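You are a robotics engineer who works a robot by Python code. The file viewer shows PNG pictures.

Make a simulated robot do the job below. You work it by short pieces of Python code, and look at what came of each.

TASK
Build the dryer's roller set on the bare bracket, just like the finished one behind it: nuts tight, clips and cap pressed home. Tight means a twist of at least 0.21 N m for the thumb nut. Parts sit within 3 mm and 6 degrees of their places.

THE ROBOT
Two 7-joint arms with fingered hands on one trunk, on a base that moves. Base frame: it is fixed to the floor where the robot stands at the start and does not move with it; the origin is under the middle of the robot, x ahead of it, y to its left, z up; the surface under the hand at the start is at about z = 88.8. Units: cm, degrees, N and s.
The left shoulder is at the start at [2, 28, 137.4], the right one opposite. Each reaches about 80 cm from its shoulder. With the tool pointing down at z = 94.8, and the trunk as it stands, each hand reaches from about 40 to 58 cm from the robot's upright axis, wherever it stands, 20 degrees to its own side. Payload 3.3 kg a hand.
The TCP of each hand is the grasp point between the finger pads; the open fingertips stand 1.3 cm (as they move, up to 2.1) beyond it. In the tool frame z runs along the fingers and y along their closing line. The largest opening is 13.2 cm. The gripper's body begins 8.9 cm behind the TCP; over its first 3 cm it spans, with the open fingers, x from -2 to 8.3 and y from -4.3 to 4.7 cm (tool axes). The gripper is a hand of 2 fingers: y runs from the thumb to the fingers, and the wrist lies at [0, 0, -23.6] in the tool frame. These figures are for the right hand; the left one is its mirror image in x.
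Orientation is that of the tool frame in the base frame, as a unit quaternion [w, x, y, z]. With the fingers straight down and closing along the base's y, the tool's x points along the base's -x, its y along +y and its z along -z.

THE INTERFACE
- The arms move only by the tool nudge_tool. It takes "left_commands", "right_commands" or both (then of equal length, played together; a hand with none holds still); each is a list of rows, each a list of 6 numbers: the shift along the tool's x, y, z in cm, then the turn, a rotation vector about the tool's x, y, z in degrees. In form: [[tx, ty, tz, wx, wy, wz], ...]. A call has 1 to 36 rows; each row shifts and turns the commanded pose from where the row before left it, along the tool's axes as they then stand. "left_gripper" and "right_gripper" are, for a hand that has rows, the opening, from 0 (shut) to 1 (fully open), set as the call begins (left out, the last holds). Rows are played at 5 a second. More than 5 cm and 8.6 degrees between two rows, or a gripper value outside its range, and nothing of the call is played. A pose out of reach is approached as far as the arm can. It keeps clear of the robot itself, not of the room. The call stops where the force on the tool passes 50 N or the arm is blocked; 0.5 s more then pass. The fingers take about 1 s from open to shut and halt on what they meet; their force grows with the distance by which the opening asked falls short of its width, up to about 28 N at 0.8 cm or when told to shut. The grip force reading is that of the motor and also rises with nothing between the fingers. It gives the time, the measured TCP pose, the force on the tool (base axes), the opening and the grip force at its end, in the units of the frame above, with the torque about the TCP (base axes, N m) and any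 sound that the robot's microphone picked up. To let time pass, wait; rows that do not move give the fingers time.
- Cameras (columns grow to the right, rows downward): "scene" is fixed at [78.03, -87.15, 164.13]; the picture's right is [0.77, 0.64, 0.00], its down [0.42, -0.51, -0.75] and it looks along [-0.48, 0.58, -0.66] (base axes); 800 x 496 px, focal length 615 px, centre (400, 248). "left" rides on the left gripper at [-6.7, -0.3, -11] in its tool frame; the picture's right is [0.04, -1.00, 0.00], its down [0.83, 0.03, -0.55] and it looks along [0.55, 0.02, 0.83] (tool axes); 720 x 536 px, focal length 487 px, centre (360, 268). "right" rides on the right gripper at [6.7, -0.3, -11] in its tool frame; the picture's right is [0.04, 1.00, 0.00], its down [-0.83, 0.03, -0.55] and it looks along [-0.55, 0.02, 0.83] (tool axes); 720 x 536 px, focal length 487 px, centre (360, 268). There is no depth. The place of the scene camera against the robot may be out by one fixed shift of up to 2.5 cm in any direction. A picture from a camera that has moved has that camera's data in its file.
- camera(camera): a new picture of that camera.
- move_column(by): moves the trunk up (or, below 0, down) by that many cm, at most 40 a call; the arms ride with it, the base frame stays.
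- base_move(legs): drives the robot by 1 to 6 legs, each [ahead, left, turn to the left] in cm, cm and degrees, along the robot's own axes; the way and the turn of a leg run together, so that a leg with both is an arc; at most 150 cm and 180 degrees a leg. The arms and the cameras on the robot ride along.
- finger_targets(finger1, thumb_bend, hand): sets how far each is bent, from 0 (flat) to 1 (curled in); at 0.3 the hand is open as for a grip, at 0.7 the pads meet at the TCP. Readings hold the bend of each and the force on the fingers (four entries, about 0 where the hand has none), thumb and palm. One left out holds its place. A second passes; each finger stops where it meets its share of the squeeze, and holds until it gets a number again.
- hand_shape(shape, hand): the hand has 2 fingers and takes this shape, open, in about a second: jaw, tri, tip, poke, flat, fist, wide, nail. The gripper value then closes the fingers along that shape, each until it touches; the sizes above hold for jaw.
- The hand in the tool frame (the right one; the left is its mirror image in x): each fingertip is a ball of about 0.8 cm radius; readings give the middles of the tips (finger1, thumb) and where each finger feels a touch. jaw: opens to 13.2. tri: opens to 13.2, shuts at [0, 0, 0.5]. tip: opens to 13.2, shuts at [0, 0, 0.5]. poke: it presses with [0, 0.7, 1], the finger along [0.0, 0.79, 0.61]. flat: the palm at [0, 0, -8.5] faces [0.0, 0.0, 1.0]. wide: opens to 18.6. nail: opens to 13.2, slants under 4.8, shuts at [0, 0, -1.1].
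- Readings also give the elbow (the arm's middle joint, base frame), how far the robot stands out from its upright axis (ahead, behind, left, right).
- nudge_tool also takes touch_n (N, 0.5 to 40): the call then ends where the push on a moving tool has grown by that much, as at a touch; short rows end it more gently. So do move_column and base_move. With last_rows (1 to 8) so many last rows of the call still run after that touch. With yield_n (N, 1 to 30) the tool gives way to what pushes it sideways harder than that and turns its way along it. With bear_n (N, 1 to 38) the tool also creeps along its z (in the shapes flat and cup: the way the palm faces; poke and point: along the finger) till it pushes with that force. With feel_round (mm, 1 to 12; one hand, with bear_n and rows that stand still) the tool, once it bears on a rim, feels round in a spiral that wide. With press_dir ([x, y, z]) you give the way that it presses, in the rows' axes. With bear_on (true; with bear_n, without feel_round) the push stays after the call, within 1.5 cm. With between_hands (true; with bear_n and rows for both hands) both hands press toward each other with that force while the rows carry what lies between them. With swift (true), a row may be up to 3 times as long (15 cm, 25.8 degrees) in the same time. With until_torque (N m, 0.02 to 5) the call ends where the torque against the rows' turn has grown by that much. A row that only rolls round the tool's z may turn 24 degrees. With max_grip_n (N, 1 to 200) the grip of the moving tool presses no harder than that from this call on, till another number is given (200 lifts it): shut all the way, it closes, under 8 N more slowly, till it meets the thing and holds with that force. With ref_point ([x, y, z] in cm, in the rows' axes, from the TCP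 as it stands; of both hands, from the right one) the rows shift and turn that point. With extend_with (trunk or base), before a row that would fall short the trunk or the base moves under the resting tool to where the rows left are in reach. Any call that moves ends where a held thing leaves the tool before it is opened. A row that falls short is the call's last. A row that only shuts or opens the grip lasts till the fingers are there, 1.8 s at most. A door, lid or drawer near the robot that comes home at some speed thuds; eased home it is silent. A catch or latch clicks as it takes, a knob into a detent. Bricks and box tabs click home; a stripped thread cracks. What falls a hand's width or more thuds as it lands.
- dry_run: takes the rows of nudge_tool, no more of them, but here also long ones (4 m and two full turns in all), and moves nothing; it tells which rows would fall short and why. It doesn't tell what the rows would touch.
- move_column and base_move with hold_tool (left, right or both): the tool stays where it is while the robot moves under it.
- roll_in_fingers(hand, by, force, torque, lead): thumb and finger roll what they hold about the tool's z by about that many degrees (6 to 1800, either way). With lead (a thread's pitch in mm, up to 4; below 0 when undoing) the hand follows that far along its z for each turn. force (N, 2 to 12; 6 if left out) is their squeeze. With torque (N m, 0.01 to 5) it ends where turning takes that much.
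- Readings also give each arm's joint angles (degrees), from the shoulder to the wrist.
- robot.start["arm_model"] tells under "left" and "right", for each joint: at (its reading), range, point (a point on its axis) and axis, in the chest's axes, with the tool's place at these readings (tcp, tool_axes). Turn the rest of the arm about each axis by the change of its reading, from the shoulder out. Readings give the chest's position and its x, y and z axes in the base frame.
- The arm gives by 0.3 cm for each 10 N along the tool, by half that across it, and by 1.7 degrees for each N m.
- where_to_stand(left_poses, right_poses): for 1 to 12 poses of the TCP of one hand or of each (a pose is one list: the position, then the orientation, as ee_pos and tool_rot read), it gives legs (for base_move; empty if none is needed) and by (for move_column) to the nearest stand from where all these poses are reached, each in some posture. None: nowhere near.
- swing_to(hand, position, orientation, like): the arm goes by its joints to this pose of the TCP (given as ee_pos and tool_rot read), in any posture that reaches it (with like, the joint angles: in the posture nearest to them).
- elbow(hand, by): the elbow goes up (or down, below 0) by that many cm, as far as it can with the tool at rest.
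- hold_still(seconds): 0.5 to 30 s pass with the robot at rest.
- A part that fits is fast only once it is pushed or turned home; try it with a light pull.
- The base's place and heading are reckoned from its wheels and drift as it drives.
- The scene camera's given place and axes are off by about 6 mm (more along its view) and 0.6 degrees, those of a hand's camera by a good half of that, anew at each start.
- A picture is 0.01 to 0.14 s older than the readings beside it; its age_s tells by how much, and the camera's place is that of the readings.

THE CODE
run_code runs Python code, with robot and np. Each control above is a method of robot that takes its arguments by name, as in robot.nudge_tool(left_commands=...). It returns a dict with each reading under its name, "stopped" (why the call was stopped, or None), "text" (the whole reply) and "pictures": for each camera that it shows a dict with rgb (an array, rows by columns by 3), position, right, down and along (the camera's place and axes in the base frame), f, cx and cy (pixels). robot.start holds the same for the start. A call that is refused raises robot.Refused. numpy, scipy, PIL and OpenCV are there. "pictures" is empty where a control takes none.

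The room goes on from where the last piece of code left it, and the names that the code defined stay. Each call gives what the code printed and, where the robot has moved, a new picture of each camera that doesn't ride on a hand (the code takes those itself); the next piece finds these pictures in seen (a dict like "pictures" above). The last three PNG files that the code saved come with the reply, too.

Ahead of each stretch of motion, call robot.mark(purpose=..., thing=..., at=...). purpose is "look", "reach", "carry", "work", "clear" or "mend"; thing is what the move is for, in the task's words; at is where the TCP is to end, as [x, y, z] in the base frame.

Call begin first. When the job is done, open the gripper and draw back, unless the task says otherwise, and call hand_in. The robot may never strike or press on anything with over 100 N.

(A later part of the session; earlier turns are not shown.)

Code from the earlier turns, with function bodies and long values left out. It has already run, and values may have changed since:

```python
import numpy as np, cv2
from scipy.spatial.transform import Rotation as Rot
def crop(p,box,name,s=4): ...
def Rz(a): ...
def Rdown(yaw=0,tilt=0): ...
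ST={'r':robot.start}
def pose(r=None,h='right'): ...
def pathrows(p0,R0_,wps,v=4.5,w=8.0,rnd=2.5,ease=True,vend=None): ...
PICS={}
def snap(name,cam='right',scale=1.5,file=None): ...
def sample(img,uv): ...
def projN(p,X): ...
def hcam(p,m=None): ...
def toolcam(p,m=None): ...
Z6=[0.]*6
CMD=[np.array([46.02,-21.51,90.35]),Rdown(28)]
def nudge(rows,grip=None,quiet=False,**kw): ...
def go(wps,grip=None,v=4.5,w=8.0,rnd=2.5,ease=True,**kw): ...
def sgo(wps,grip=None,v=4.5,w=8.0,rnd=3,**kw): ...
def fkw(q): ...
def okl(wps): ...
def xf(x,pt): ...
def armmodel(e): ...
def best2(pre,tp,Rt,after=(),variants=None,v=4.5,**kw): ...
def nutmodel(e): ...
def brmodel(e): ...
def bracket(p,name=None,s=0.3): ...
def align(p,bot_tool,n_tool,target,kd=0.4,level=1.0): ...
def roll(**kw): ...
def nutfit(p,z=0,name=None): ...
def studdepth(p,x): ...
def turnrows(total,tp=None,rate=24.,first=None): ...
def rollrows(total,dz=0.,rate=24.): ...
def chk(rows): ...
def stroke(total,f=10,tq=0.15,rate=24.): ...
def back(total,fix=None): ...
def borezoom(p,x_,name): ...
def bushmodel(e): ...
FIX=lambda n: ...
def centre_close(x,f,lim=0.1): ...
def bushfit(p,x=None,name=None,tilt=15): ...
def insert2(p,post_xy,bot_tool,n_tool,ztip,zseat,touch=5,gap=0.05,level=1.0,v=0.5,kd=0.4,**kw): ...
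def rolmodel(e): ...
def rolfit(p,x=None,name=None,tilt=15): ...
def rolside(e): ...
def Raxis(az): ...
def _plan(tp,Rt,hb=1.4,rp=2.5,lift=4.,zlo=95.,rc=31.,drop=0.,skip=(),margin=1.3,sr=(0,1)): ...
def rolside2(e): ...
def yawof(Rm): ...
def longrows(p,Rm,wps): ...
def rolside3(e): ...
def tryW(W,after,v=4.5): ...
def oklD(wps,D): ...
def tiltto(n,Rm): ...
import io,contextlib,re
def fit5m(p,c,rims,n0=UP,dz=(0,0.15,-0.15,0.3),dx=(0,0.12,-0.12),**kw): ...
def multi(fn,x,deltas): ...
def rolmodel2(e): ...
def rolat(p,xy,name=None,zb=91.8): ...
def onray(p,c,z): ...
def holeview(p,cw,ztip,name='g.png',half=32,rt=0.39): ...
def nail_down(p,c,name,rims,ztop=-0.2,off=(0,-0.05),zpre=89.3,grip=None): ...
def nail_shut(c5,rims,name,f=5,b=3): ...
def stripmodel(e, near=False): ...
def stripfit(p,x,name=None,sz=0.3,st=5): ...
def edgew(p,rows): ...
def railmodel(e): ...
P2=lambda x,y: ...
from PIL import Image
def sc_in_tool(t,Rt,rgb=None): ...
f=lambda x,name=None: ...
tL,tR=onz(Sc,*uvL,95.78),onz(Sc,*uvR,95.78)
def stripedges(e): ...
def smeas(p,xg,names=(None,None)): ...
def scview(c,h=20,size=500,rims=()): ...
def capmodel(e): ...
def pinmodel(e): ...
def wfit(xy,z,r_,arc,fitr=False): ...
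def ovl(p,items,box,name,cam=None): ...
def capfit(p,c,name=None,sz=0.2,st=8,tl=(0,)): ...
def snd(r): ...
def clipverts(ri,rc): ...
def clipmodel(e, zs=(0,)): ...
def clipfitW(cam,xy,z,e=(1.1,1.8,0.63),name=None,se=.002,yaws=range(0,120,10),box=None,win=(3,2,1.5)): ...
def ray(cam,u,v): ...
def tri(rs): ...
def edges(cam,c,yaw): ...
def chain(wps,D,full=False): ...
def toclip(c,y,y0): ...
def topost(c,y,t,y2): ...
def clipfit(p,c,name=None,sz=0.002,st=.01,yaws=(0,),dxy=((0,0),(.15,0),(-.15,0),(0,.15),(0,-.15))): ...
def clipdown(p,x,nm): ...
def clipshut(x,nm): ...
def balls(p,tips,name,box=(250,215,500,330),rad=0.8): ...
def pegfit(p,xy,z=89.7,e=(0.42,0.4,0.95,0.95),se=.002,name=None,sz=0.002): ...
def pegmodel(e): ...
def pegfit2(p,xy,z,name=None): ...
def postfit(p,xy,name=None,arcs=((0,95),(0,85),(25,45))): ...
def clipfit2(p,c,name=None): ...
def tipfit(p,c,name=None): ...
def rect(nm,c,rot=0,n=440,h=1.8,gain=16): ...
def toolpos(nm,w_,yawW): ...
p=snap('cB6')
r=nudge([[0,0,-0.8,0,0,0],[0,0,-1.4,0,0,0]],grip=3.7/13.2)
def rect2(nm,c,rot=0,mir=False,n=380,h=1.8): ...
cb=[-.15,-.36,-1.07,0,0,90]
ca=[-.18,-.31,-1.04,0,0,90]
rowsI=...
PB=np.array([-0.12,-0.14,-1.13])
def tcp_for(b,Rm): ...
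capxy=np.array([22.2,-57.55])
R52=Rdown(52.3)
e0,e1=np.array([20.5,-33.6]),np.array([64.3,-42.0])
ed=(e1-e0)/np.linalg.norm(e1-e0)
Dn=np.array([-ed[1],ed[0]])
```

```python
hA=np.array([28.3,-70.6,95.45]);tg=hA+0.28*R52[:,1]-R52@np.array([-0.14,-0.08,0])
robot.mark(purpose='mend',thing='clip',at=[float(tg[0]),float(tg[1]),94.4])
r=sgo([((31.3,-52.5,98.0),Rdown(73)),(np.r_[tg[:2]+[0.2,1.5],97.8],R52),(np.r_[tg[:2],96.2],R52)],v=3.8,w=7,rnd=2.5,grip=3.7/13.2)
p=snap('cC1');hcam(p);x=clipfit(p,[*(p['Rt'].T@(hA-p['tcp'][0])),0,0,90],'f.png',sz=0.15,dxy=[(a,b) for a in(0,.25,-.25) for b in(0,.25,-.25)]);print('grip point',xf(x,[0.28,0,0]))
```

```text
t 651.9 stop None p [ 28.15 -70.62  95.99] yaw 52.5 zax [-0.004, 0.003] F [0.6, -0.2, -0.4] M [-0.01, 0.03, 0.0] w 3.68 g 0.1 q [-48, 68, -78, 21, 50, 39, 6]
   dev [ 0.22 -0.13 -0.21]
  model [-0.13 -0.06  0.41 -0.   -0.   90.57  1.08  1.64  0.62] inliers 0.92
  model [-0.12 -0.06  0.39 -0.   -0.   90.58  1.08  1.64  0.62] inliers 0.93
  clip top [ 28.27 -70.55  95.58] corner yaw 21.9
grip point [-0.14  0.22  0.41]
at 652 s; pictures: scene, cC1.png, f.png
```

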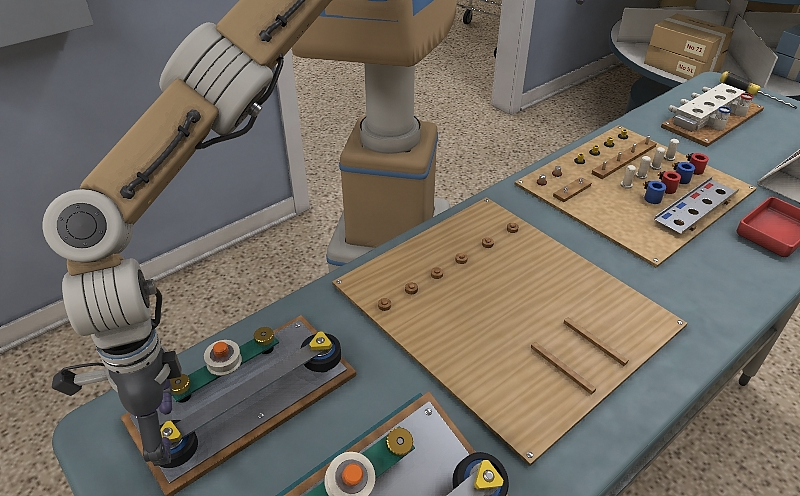

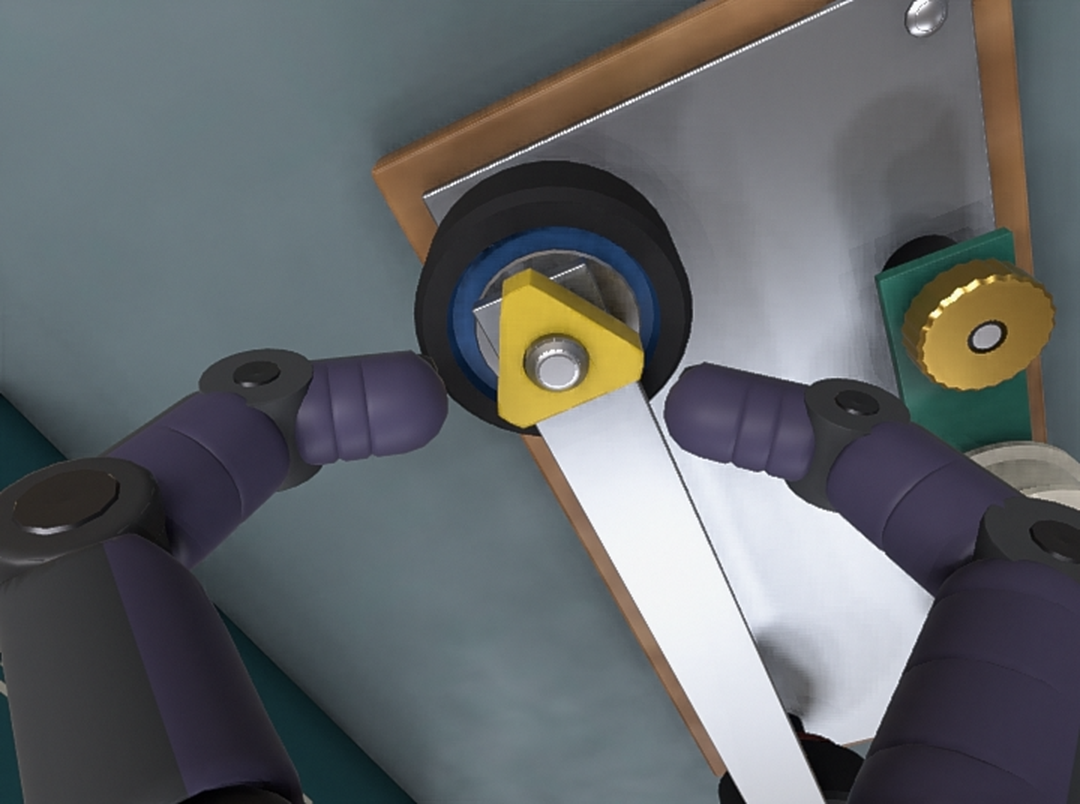

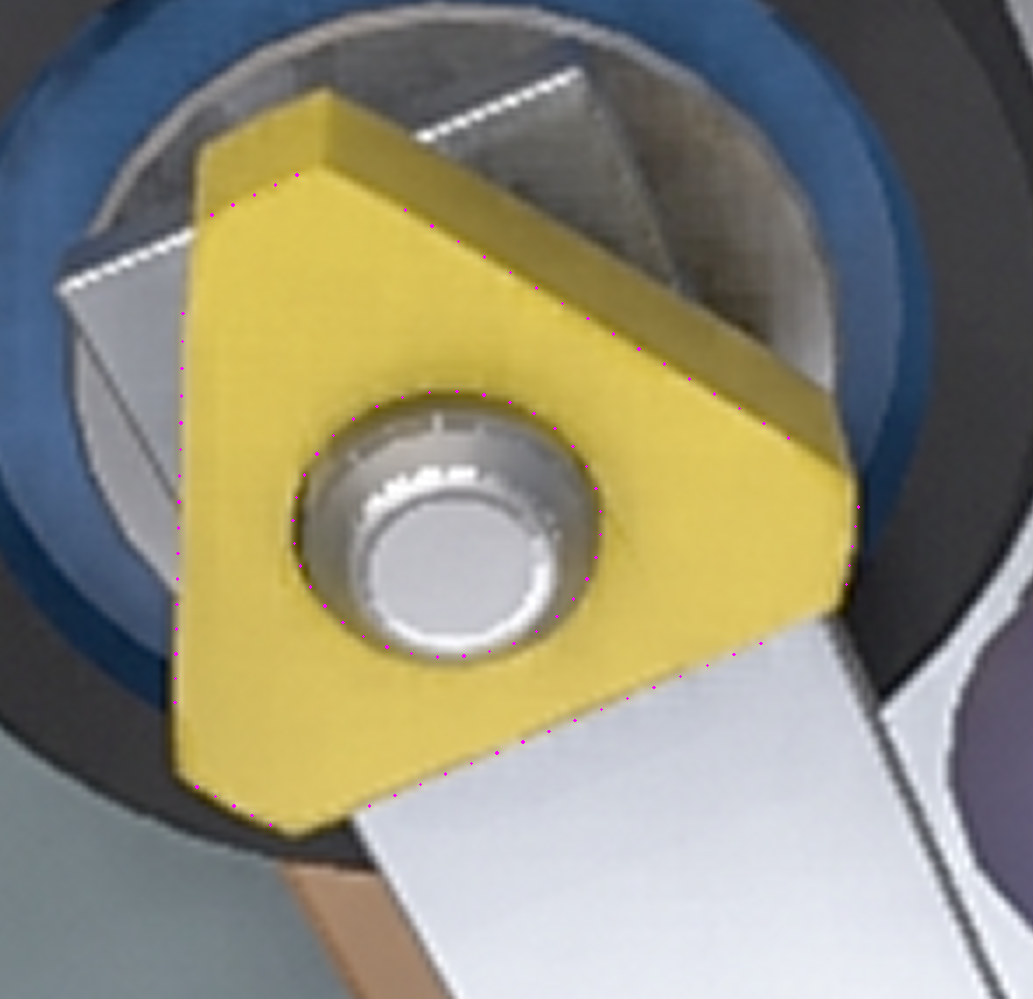

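```python
import inspect
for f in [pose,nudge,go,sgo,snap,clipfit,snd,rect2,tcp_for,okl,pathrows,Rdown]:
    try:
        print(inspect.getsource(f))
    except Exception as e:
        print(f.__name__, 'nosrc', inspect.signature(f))
print(CMD, ST.keys() if hasattr(ST,'keys') else ST)
p=snap('cD0',1)
```

```text
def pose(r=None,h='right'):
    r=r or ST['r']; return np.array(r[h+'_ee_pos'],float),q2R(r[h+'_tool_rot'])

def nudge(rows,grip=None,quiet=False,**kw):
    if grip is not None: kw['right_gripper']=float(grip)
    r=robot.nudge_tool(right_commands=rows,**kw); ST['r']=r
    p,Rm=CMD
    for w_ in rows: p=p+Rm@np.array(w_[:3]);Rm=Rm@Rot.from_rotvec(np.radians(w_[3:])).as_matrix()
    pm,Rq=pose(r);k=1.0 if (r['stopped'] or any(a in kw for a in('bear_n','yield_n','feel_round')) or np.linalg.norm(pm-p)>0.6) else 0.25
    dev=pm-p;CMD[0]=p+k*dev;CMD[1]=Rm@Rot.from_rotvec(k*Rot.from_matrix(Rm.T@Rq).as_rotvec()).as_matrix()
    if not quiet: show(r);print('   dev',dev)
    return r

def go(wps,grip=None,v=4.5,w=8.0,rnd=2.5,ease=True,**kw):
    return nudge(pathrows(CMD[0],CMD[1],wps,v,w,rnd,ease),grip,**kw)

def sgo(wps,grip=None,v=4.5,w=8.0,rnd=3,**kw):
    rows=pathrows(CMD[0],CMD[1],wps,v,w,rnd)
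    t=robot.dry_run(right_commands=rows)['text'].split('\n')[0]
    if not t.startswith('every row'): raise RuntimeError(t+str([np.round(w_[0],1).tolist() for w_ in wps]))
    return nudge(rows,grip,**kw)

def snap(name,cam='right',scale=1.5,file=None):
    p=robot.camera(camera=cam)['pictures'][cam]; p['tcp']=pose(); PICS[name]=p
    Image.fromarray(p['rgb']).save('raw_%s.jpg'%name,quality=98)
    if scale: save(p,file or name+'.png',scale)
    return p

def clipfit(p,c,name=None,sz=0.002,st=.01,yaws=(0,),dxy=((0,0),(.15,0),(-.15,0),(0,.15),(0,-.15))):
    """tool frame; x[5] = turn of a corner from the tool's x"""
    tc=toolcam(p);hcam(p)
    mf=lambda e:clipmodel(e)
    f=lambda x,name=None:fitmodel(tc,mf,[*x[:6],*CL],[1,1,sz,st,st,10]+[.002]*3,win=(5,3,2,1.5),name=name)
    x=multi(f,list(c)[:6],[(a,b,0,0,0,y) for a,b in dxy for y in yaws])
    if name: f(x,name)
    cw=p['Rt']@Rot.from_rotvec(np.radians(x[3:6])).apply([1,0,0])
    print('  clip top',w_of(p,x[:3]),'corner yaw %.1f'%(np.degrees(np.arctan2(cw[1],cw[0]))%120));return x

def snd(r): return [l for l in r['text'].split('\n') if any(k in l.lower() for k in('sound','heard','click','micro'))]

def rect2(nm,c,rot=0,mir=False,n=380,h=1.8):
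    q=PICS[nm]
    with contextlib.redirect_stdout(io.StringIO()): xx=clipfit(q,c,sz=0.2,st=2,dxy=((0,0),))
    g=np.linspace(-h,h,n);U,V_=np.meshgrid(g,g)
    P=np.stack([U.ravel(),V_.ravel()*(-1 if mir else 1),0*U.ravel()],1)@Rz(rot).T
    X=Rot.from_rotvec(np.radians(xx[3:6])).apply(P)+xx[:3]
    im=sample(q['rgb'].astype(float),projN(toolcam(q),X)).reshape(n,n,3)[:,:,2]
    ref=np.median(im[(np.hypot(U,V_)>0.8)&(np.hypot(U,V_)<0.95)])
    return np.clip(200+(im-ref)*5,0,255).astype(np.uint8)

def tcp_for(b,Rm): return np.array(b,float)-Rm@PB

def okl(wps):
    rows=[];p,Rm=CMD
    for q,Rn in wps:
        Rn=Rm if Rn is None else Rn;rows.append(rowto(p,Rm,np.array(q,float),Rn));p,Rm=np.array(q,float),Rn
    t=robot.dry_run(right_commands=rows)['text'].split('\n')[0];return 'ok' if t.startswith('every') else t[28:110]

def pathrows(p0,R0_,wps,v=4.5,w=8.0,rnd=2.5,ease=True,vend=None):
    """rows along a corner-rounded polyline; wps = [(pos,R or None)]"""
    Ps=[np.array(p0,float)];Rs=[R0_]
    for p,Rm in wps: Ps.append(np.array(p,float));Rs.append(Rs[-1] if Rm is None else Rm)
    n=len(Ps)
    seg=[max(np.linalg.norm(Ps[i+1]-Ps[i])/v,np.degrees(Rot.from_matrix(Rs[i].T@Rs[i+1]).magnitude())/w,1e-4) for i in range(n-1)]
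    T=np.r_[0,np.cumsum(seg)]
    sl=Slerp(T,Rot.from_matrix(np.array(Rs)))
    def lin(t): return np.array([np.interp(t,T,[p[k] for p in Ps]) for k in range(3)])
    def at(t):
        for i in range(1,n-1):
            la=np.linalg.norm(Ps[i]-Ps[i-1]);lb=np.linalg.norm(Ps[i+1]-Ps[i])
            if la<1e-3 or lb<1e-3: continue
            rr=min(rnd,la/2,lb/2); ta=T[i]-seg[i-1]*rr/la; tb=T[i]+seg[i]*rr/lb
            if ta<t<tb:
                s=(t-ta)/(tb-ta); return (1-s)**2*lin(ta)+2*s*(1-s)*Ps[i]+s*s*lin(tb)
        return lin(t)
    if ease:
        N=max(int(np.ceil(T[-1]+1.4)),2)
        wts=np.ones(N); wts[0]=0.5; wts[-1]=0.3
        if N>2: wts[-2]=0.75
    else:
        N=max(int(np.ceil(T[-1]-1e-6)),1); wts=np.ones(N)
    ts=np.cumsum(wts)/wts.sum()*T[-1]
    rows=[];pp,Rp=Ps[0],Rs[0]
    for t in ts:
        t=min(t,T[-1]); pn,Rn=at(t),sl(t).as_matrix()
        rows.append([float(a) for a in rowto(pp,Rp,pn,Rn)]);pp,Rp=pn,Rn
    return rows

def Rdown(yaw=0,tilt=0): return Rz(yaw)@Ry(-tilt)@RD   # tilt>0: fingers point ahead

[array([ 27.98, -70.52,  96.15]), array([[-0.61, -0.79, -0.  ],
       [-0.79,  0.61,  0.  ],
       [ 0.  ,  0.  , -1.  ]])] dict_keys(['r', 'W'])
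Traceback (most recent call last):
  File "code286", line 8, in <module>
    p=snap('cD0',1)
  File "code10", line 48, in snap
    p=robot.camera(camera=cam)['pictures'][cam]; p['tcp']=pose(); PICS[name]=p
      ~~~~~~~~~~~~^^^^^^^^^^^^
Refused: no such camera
at 652 s; pictures: none, as the robot has not moved
```

```python
p=snap('cD0',scale=1.5)
q=snap('sD0',cam='scene',scale=2)
print(ST['r']['text'])
```

```text
time: 651.9
left_ee_pos: [26.7, 33.65, 123.21]
left_tool_rot: [-0.002, -0.242, 0.97, 0.0]
left_force: [-0.8, 0.5, -0.6]
left_wrist_torque: [0.01, -0.01, -0.02]
left_width: 13.18
left_grasp_force: 0.1
left_shape: jaw
left_bend: [0.3, 0.3]
left_finger forces: [0.1, 0.1, 0.0, 0.0, 0.0, 0.0]
left_fingertips: [[0.0, 7.37, 0.48], [-0.01, -7.48, 0.5]]
left_joint angles: [115.4, 25.1, -98.6, 112.0, -83.6, 22.2, -93.6]
left_elbow: [10.8, 47.3, 154.4]
right_ee_pos: [28.15, -70.62, 95.99]
right_tool_rot: [-0.001, -0.442, 0.897, 0.002]
right_force: [0.6, -0.2, -0.4]
right_wrist_torque: [-0.01, 0.03, 0.0]
right_width: 3.68
right_grasp_force: 0.1
right_shape: nail
right_bend: [0.63, 0.46]
right_finger forces: [0.0, 0.0, 0.1, 0.0, 0.0, 0.1]
right_fingertips: [[0.01, 2.55, -1.12], [-0.03, -2.72, -1.18]]
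right_joint angles: [-48.0, 67.7, -77.7, 20.6, 49.5, 38.9, 6.0]
right_elbow: [23.35, -49.75, 133.85]
right joints allow a turn about the tool's z of: [190.0, -180.0]
trunk travel left (down, up): [-71.2, 4.9]
robot x, y, heading: [4.59, 1.08, 27.9]
stands out: [43.7, 29.9, 43.4, 81.6]
chest position: [5.18, 0.94, 143.16]
chest axes: [[0.8827, 0.47, -0.0018], [-0.47, 0.8827, 0.0021], [0.0025, -0.001, 1.0]]
at 652 s; pictures: cD0.png, sD0.png
```

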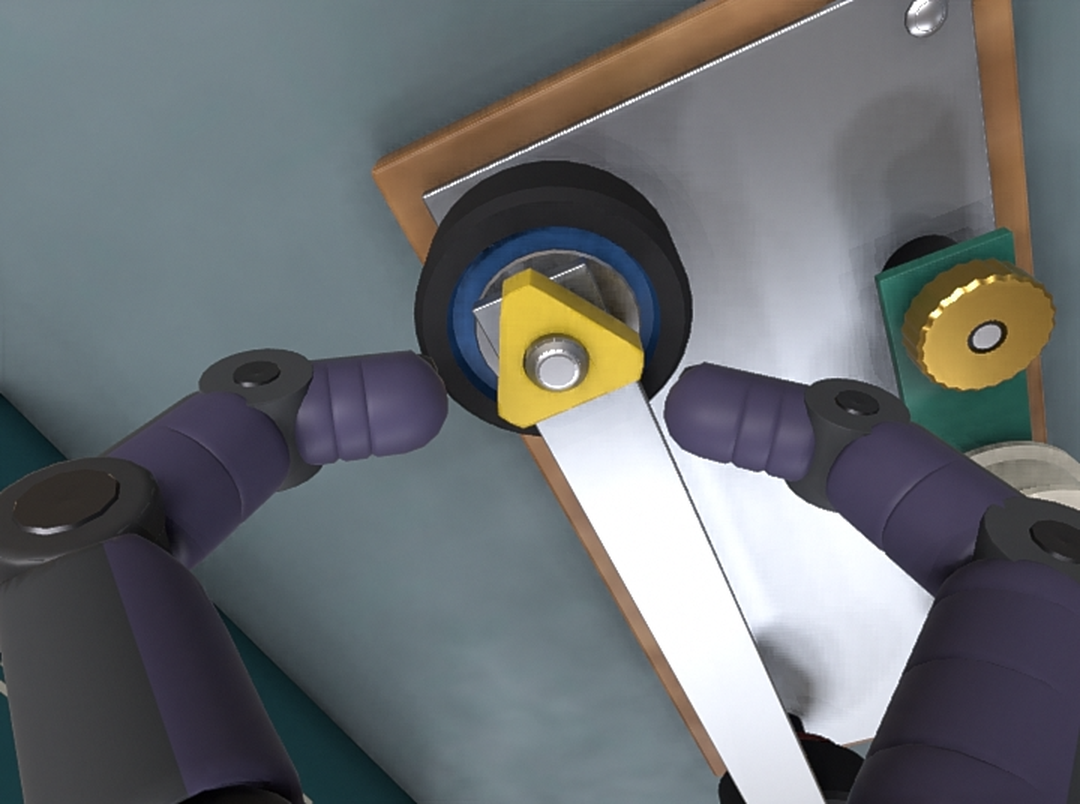

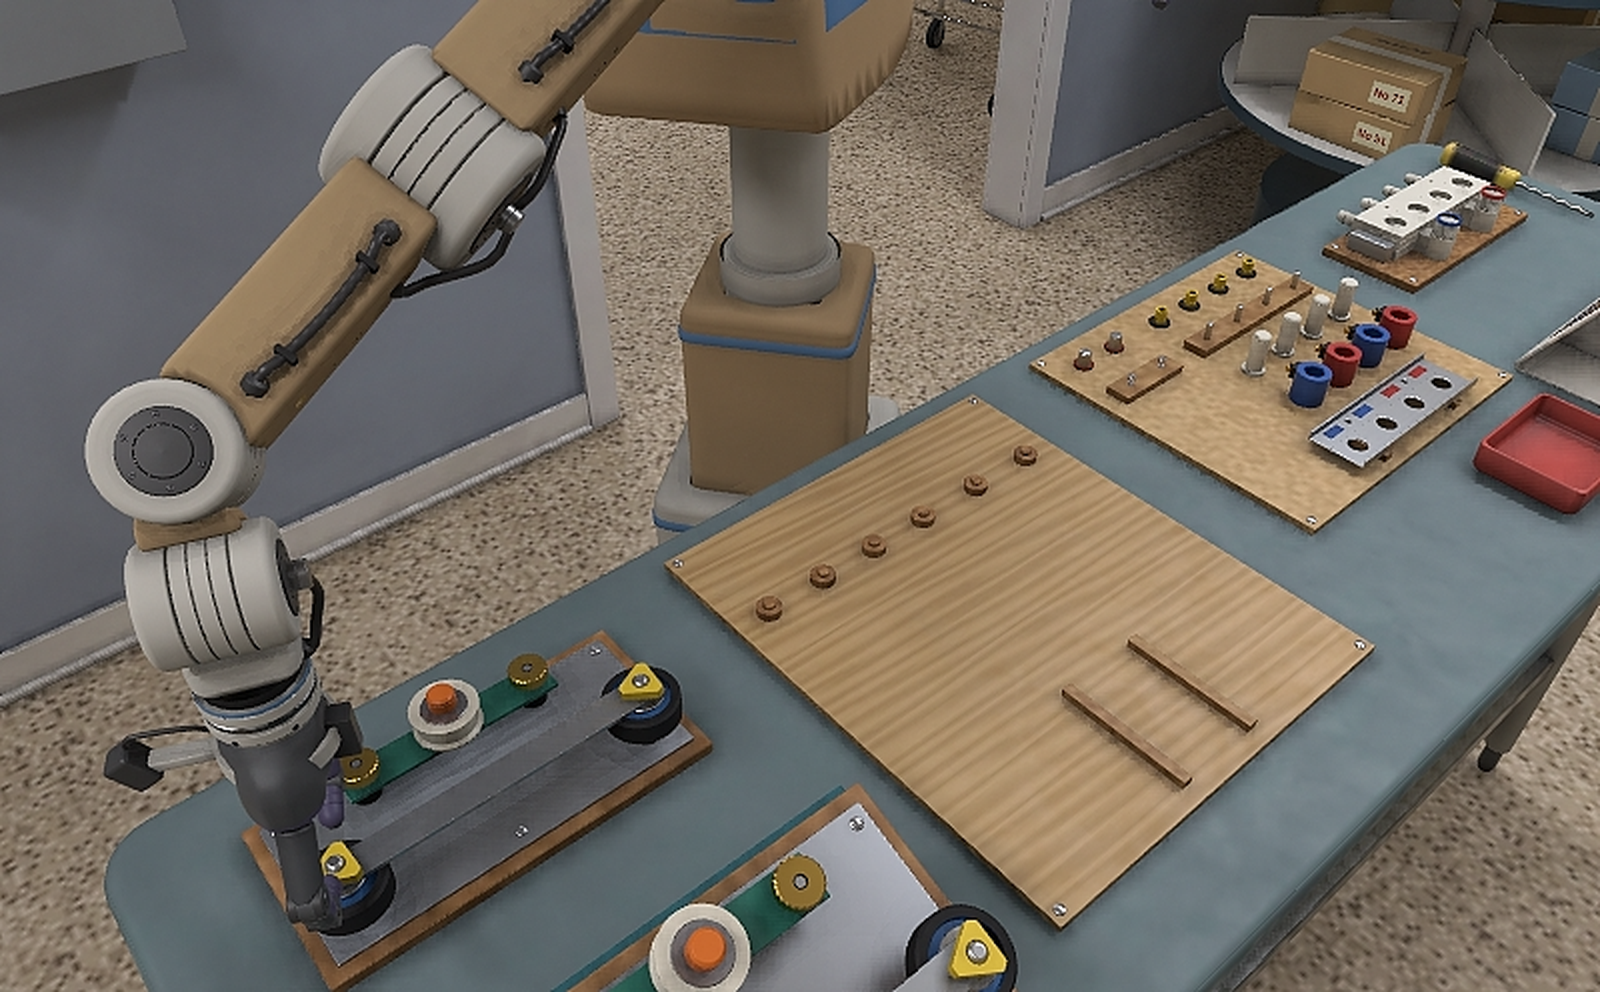

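```python
robot.mark(purpose='mend',thing='right clip',at=[27.9,-70.45,94.55])
p=PICS['cD0']
x=clipfit(p,[-0.13,-0.06,0.41,0,0,90.6],sz=0.05)
print(x[:6])
print(CMD[0],pose()[0])
Rm=CMD[1]
tgt=CMD[0]+Rm@np.array([0,0.30,1.2])
r=nudge([[0,0.15,0.4,0,0,0],[0,0.15,0.45,0,0,0],[0,0,0.3,0,0,0],Z6],touch_n=4)
p=snap('cD1')
x=clipfit(p,[-0.13,-0.3,-0.75,0,0,90.6],name='fit.png',sz=0.05)
print(x[:6])
```

```text
model [-0.13 -0.06  0.4  -0.   -0.   90.62  1.08  1.64  0.62] inliers 0.93
  clip top [ 28.27 -70.55  95.59] corner yaw 21.9
[-0.13 -0.06  0.4  -0.   -0.   90.62]
[ 27.98 -70.52  96.15] [ 28.15 -70.62  95.99]
t 653.5 stop None p [ 27.91 -70.58  94.92] yaw 52.5 zax [-0.006, -0.001] F [-0.5, -0.6, -0.2] M [0.0, 0.07, -0.01] w 3.68 g 0.1 q [-46, 66, -78, 20, 47, 39, 4]
   dev [ 0.16 -0.24 -0.08]
  model [-0.07 -0.35 -0.7   0.    0.   90.79  1.08  1.64  0.62] inliers 0.94
  model [-0.09 -0.35 -0.67  0.    0.   90.77  1.08  1.64  0.62] inliers 0.94
  clip top [ 28.23 -70.74  95.62] corner yaw 21.7
[-0.07 -0.35 -0.7   0.    0.   90.79]
at 653 s; pictures: scene, cD1.png, fit.png
```

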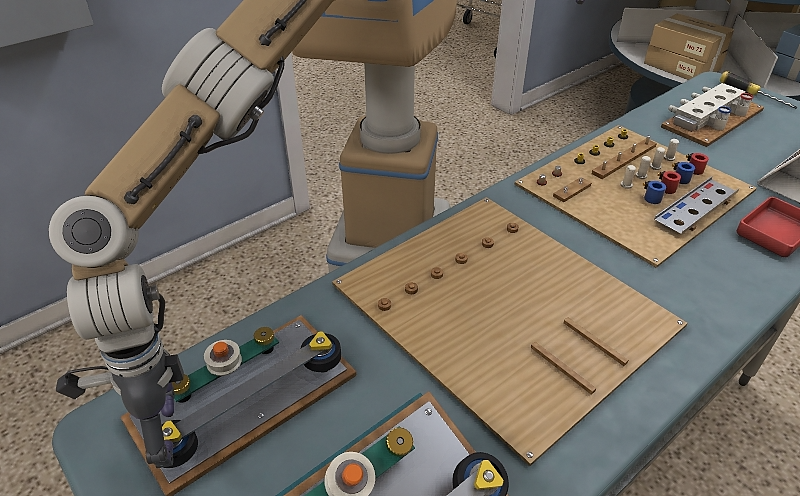

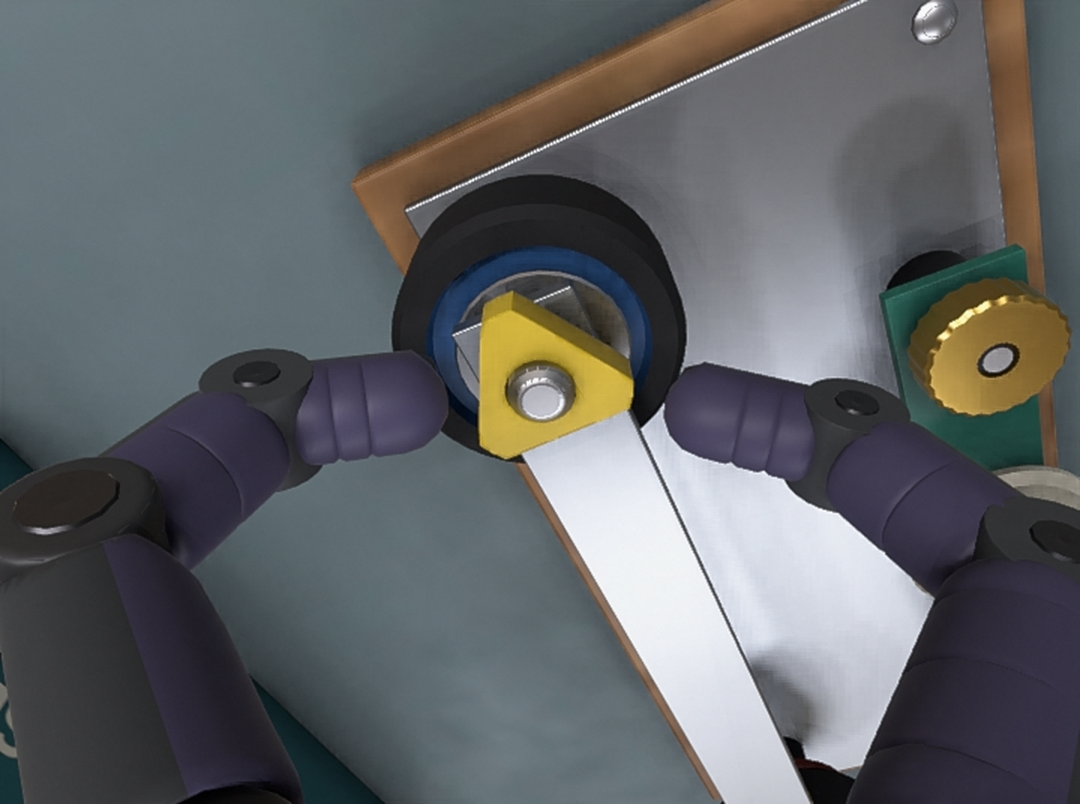

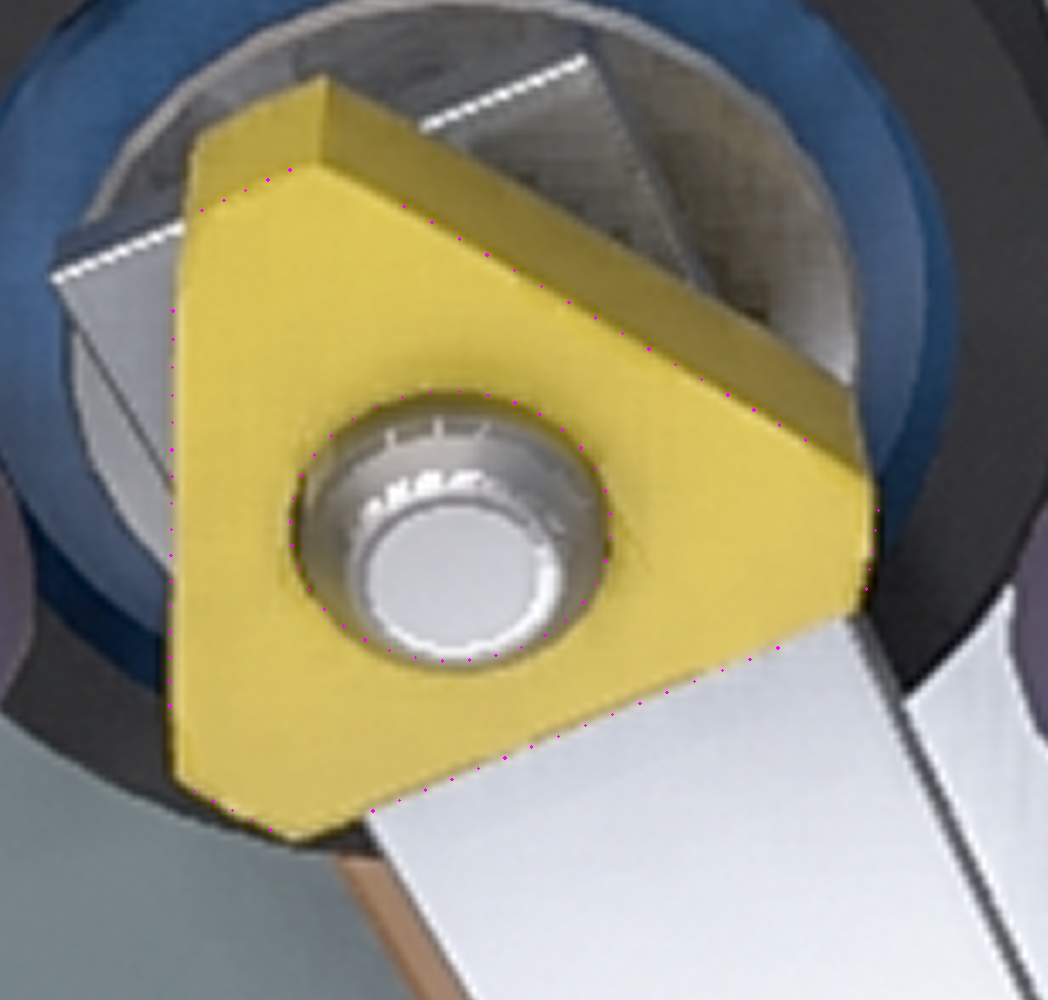

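```python
r=nudge([[0.04,0,0.2,0,0,0],[0.02,0,0.17,0,0,0],Z6],touch_n=3)
r=nudge([Z6]*3,grip=0.0,max_grip_n=2)
print(snd(r), r['right_fingertips'], r['right_finger forces'])
p=snap('cD2')
x=clipfit(p,[-0.13,-0.35,-1.05,0,0,90.6],name='fit.png',sz=0.1,st=1)
print(x[:6])
```

```text
t 654.3 stop None p [ 27.93 -70.54  94.52] yaw 52.5 zax [-0.005, -0.003] F [0.4, -0.2, -0.2] M [0.02, -0.01, 0.02] w 3.68 g 0.1 q [-46, 66, -76, 19, 45, 41, 2]
   dev [ 0.18 -0.09 -0.09]
t 655.6 stop None p [ 27.92 -70.53  94.52] yaw 52.5 zax [-0.005, -0.003] F [-0.4, 1.4, 0.1] M [-0.02, -0.01, 0.0] w 2.48 g 1.5 q [-46, 66, -76, 19, 45, 41, 2]
   dev [ 0.13 -0.06 -0.07]
[] [[0.02, 1.92, -1.09], [0.05, -2.19, -1.19]] [2.2, 0.0, 0.0, 0.0, 0.8, 0.0]
  model [-0.13 -0.41 -1.02 -0.01 -0.19 91.13  1.08  1.64  0.62] inliers 0.84
  model [-0.14 -0.41 -1.01 -0.13 -0.34 91.07  1.08  1.64  0.62] inliers 0.83
  clip top [ 28.33 -70.68  95.54] corner yaw 21.4
[-0.13 -0.41 -1.02 -0.01 -0.19 91.13]
at 656 s; pictures: scene, cD2.png, fit.png
```

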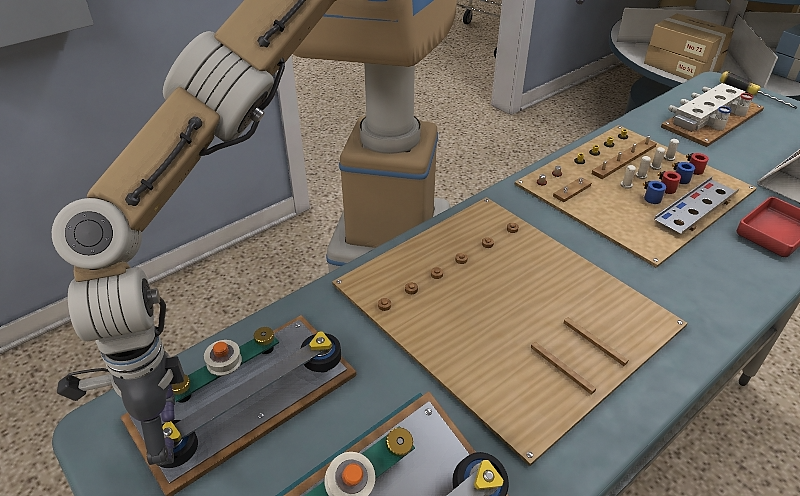

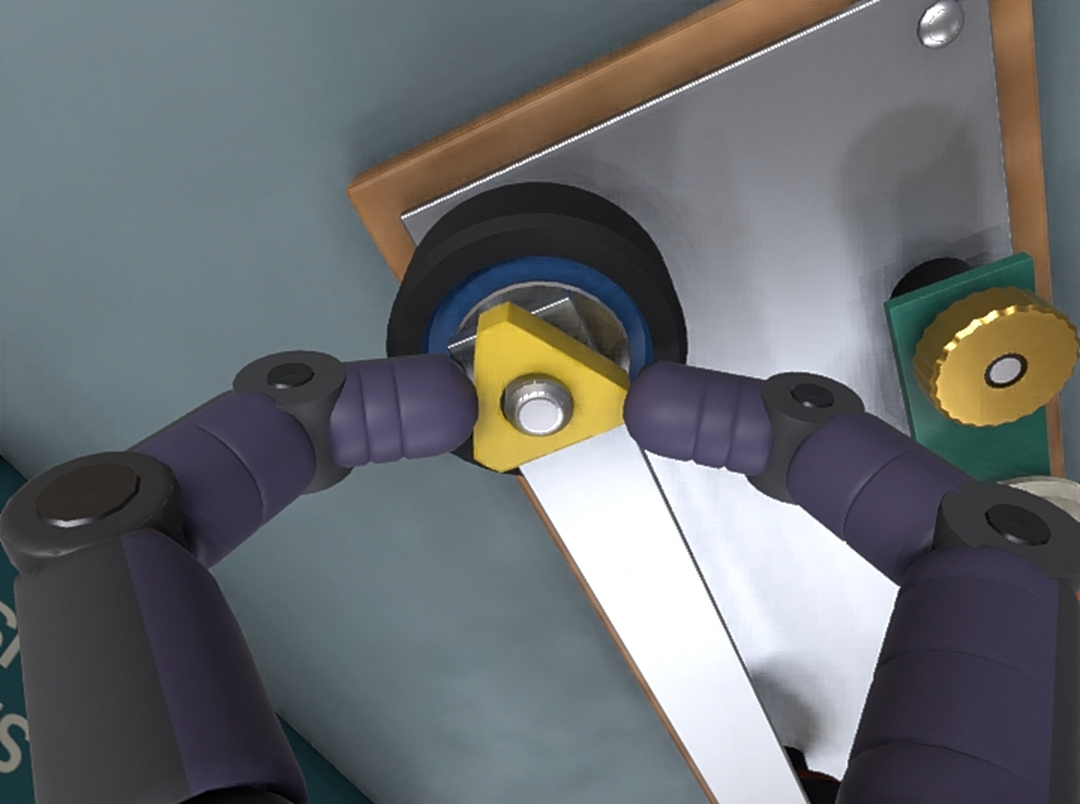

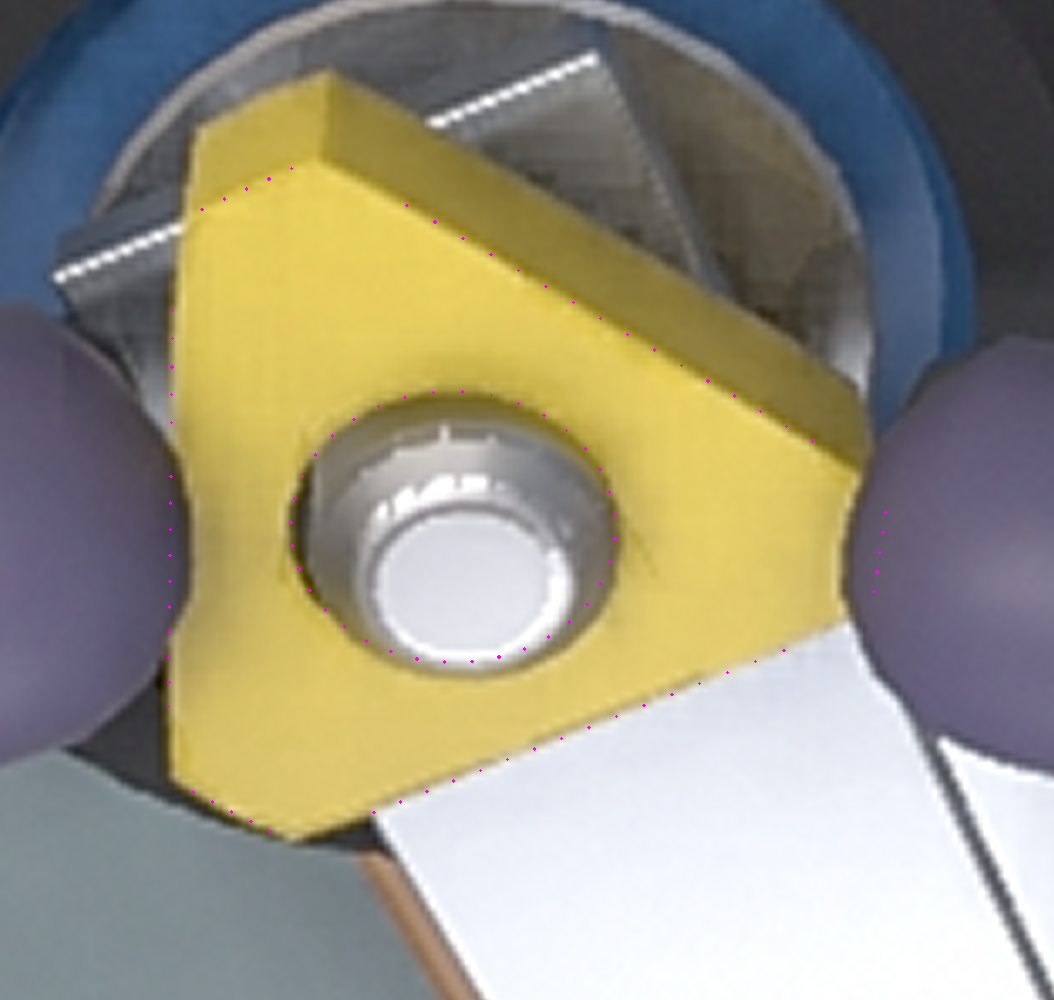

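```python
r=nudge([[0,0,-0.15,0,0,1.2],[0,0,-0.2,0,0,1.2],[0,0,-0.15,0,0,0.8],Z6,Z6])
print(snd(r), r['right_fingertips'], r['right_finger forces'])
p=snap('cD3')
x=clipfit(p,[-0.13,-0.35,-1.05,0,0,90.6],name='fit.png',sz=0.1,st=3)
print(x[:6])
```

```text
t 657.0 stop stopped in row 5 (right hand): the held thing left the tool; the commanded pose is now the measured one p [ 27.86 -70.45  95.04] yaw 49.2 zax [-0.005, 0.002] F [-0.3, -0.2, 0.7] M [0.02, -0.01, 0.03] w 2.2 g 2.2 q [-46, 66, -79, 19, 49, 39, 9]
   >> stopped in row 5 (right hand): the held thing left the tool; the commanded pose is now the measured one
   dev [ 0.03  0.03 -0.03]
[] [[-0.01, 1.78, -1.08], [-0.09, -2.06, -1.25]] [1.0, 0.1, 0.0, 0.0, 0.4, 0.1]
  model [ 0.06 -0.31 -1.09 -2.06 -1.72 90.03  1.08  1.64  0.62] inliers 0.54
  model [ 0.12 -0.37 -1.13 -5.65 -1.47 88.31  1.08  1.64  0.62] inliers 0.49
  clip top [ 28.06 -70.7   96.13] corner yaw 19.1
[ 0.06 -0.31 -1.09 -2.06 -1.72 90.03]
at 657 s; pictures: scene, cD3.png, fit.png
```

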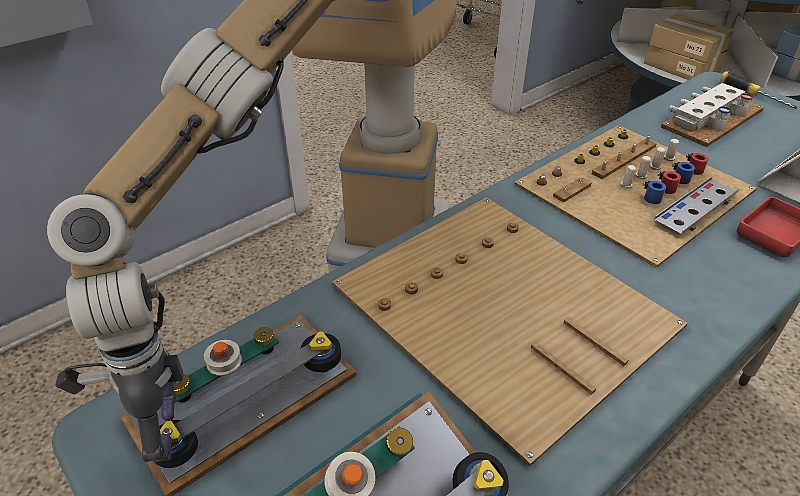

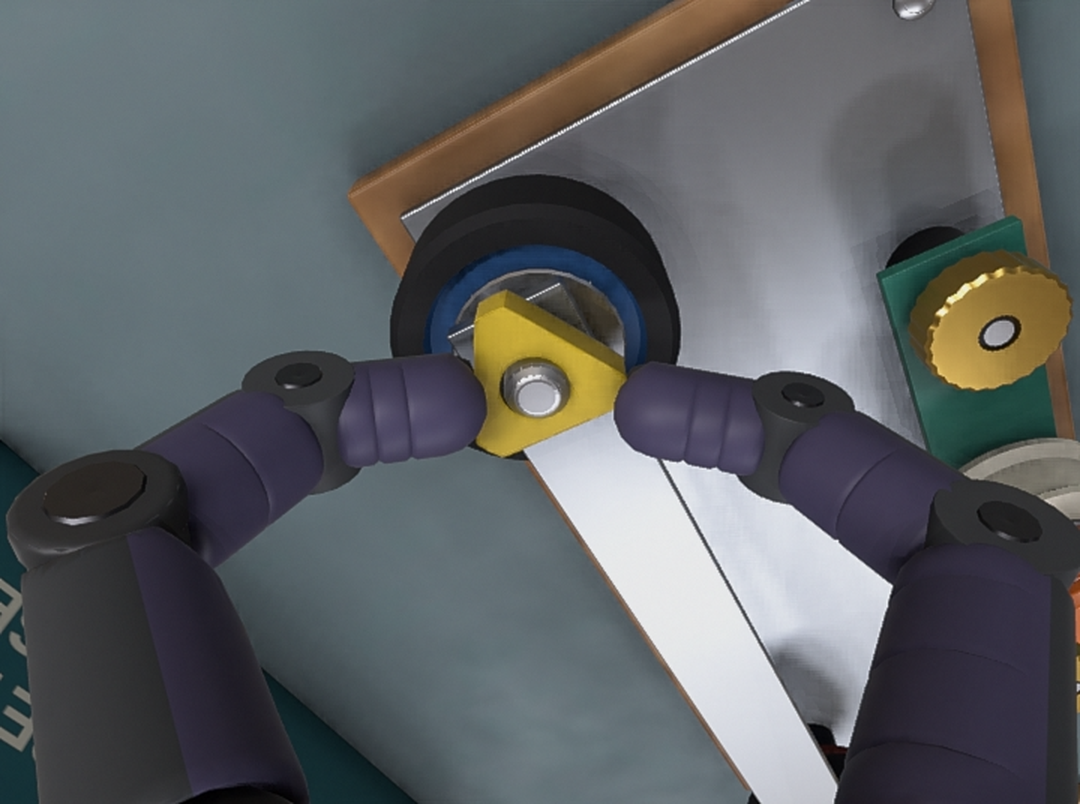

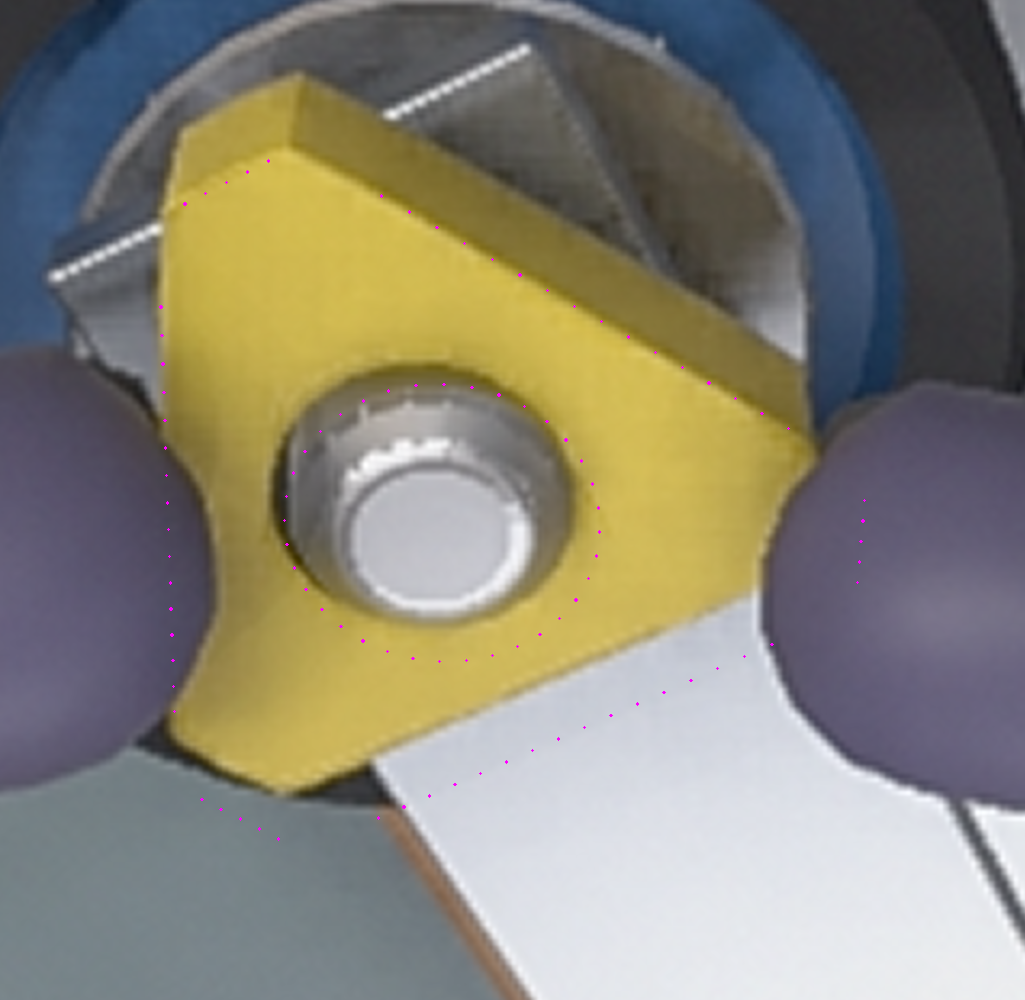

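```python
x=clipfit(PICS['cD3'],[-0.13,-0.35,-0.5,0,0,90.6],name='fit.png',sz=0.1,st=1)
print(x[:6])
for n in ['cD0','cD1','cD2','cD3']:
    print(n,postfit(PICS[n],[28.3,-70.6],None))
```

```text
model [-0.11 -0.45 -0.55 -0.52 -0.43 90.03  1.08  1.64  0.62] inliers 0.81
  model [-0.11 -0.45 -0.55 -0.83 -0.52 89.97  1.08  1.64  0.62] inliers 0.80
  clip top [ 28.28 -70.66  95.59] corner yaw 19.1
[-0.11 -0.45 -0.55 -0.52 -0.43 90.03]
  model [-0.23 -0.1   4.08  0.34 -0.07  0.  ] inliers 0.97
  roller bottom [ 28.35 -70.49  91.91]
cD0 [-0.23 -0.1   4.08  0.34 -0.07  0.  ]
  model [-0.23 -0.39  3.04  0.18 -0.21  0.  ] inliers 1.00
  roller bottom [ 28.34 -70.64  91.88]
cD1 [-0.23 -0.39  3.04  0.18 -0.21  0.  ]
  model [-0.26 -0.42  2.63  0.19 -0.23  0.  ] inliers 0.96
  roller bottom [ 28.4  -70.59  91.89]
cD2 [-0.26 -0.42  2.63  0.19 -0.23  0.  ]
  model [-0.29 -0.46  3.23  0.33 -0.16  0.  ] inliers 1.00
  roller bottom [ 28.38 -70.53  91.81]
cD3 [-0.29 -0.46  3.23  0.33 -0.16  0.  ]
at 657 s; pictures: fit.png
```

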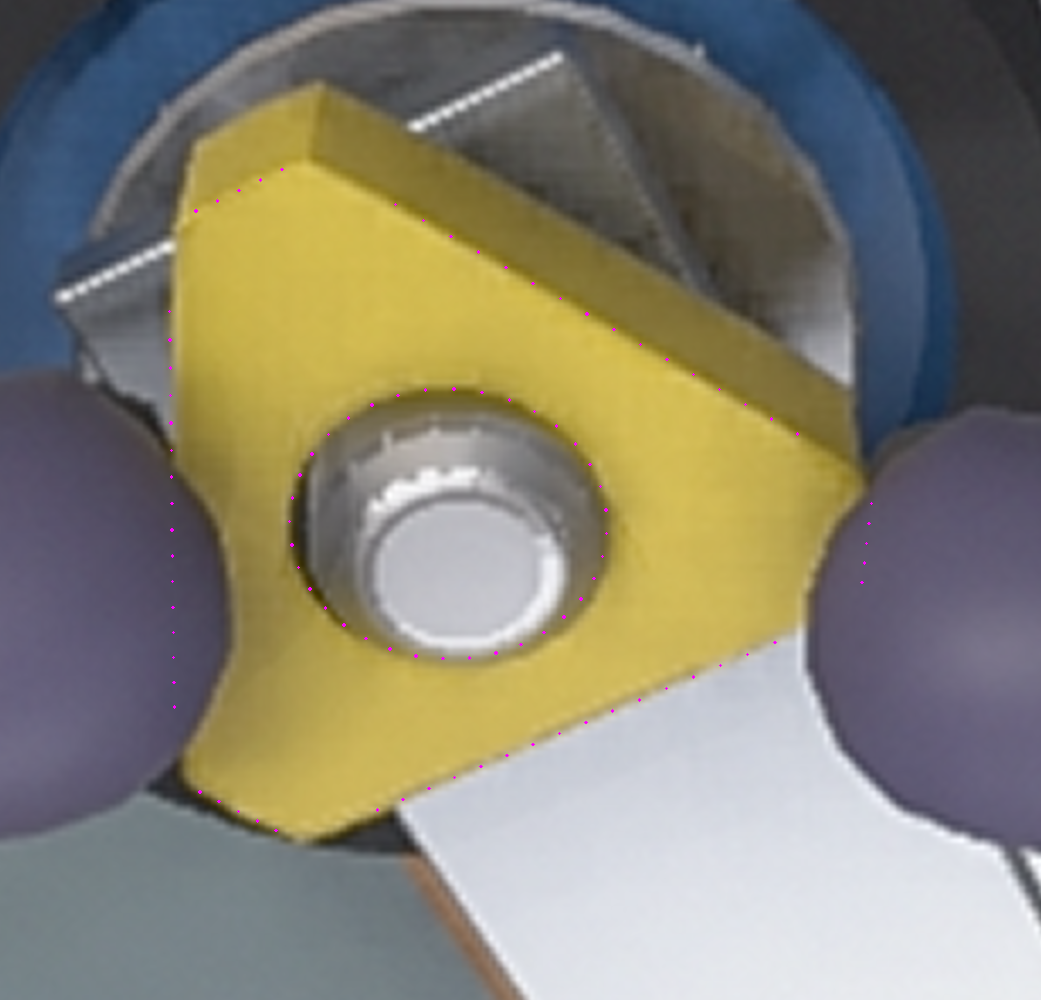

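```python
p=PICS['cD1'];tc=toolcam(p)
def tz(u,v,z,tc=tc,s=1.5):
    d=np.array(tc['along'])+np.array(tc['right'])*((u/s-tc['cx'])/tc['f'])+np.array(tc['down'])*((v/s-tc['cy'])/tc['f'])
    o=np.array(tc['position']);return o+d*(z-o[2])/d[2]
zt=-0.68+0.82
a,b=tz(454,334,zt),tz(570,287,zt);print(a,b,np.linalg.norm(a-b))
c,d=tz(524,456,zt),tz(633,412,zt);print(c,d,np.linalg.norm(c-d))
from PIL import Image
Image.fromarray(p['rgb'][150:330,250:480]).resize((230*5,180*5),Image.BICUBIC).save('z1.png')
Image.fromarray(PICS['cD3']['rgb'][150:330,250:480]).resize((230*5,180*5),Image.BICUBIC).save('z3.png')
```

```text
[ 0.53 -1.93  0.14] [1.54 0.09 0.14] 2.259685611524392
[-2.18 -0.6   0.14] [-1.02  1.46  0.14] 2.3684178308203214
at 657 s; pictures: z1.png, z3.png
```

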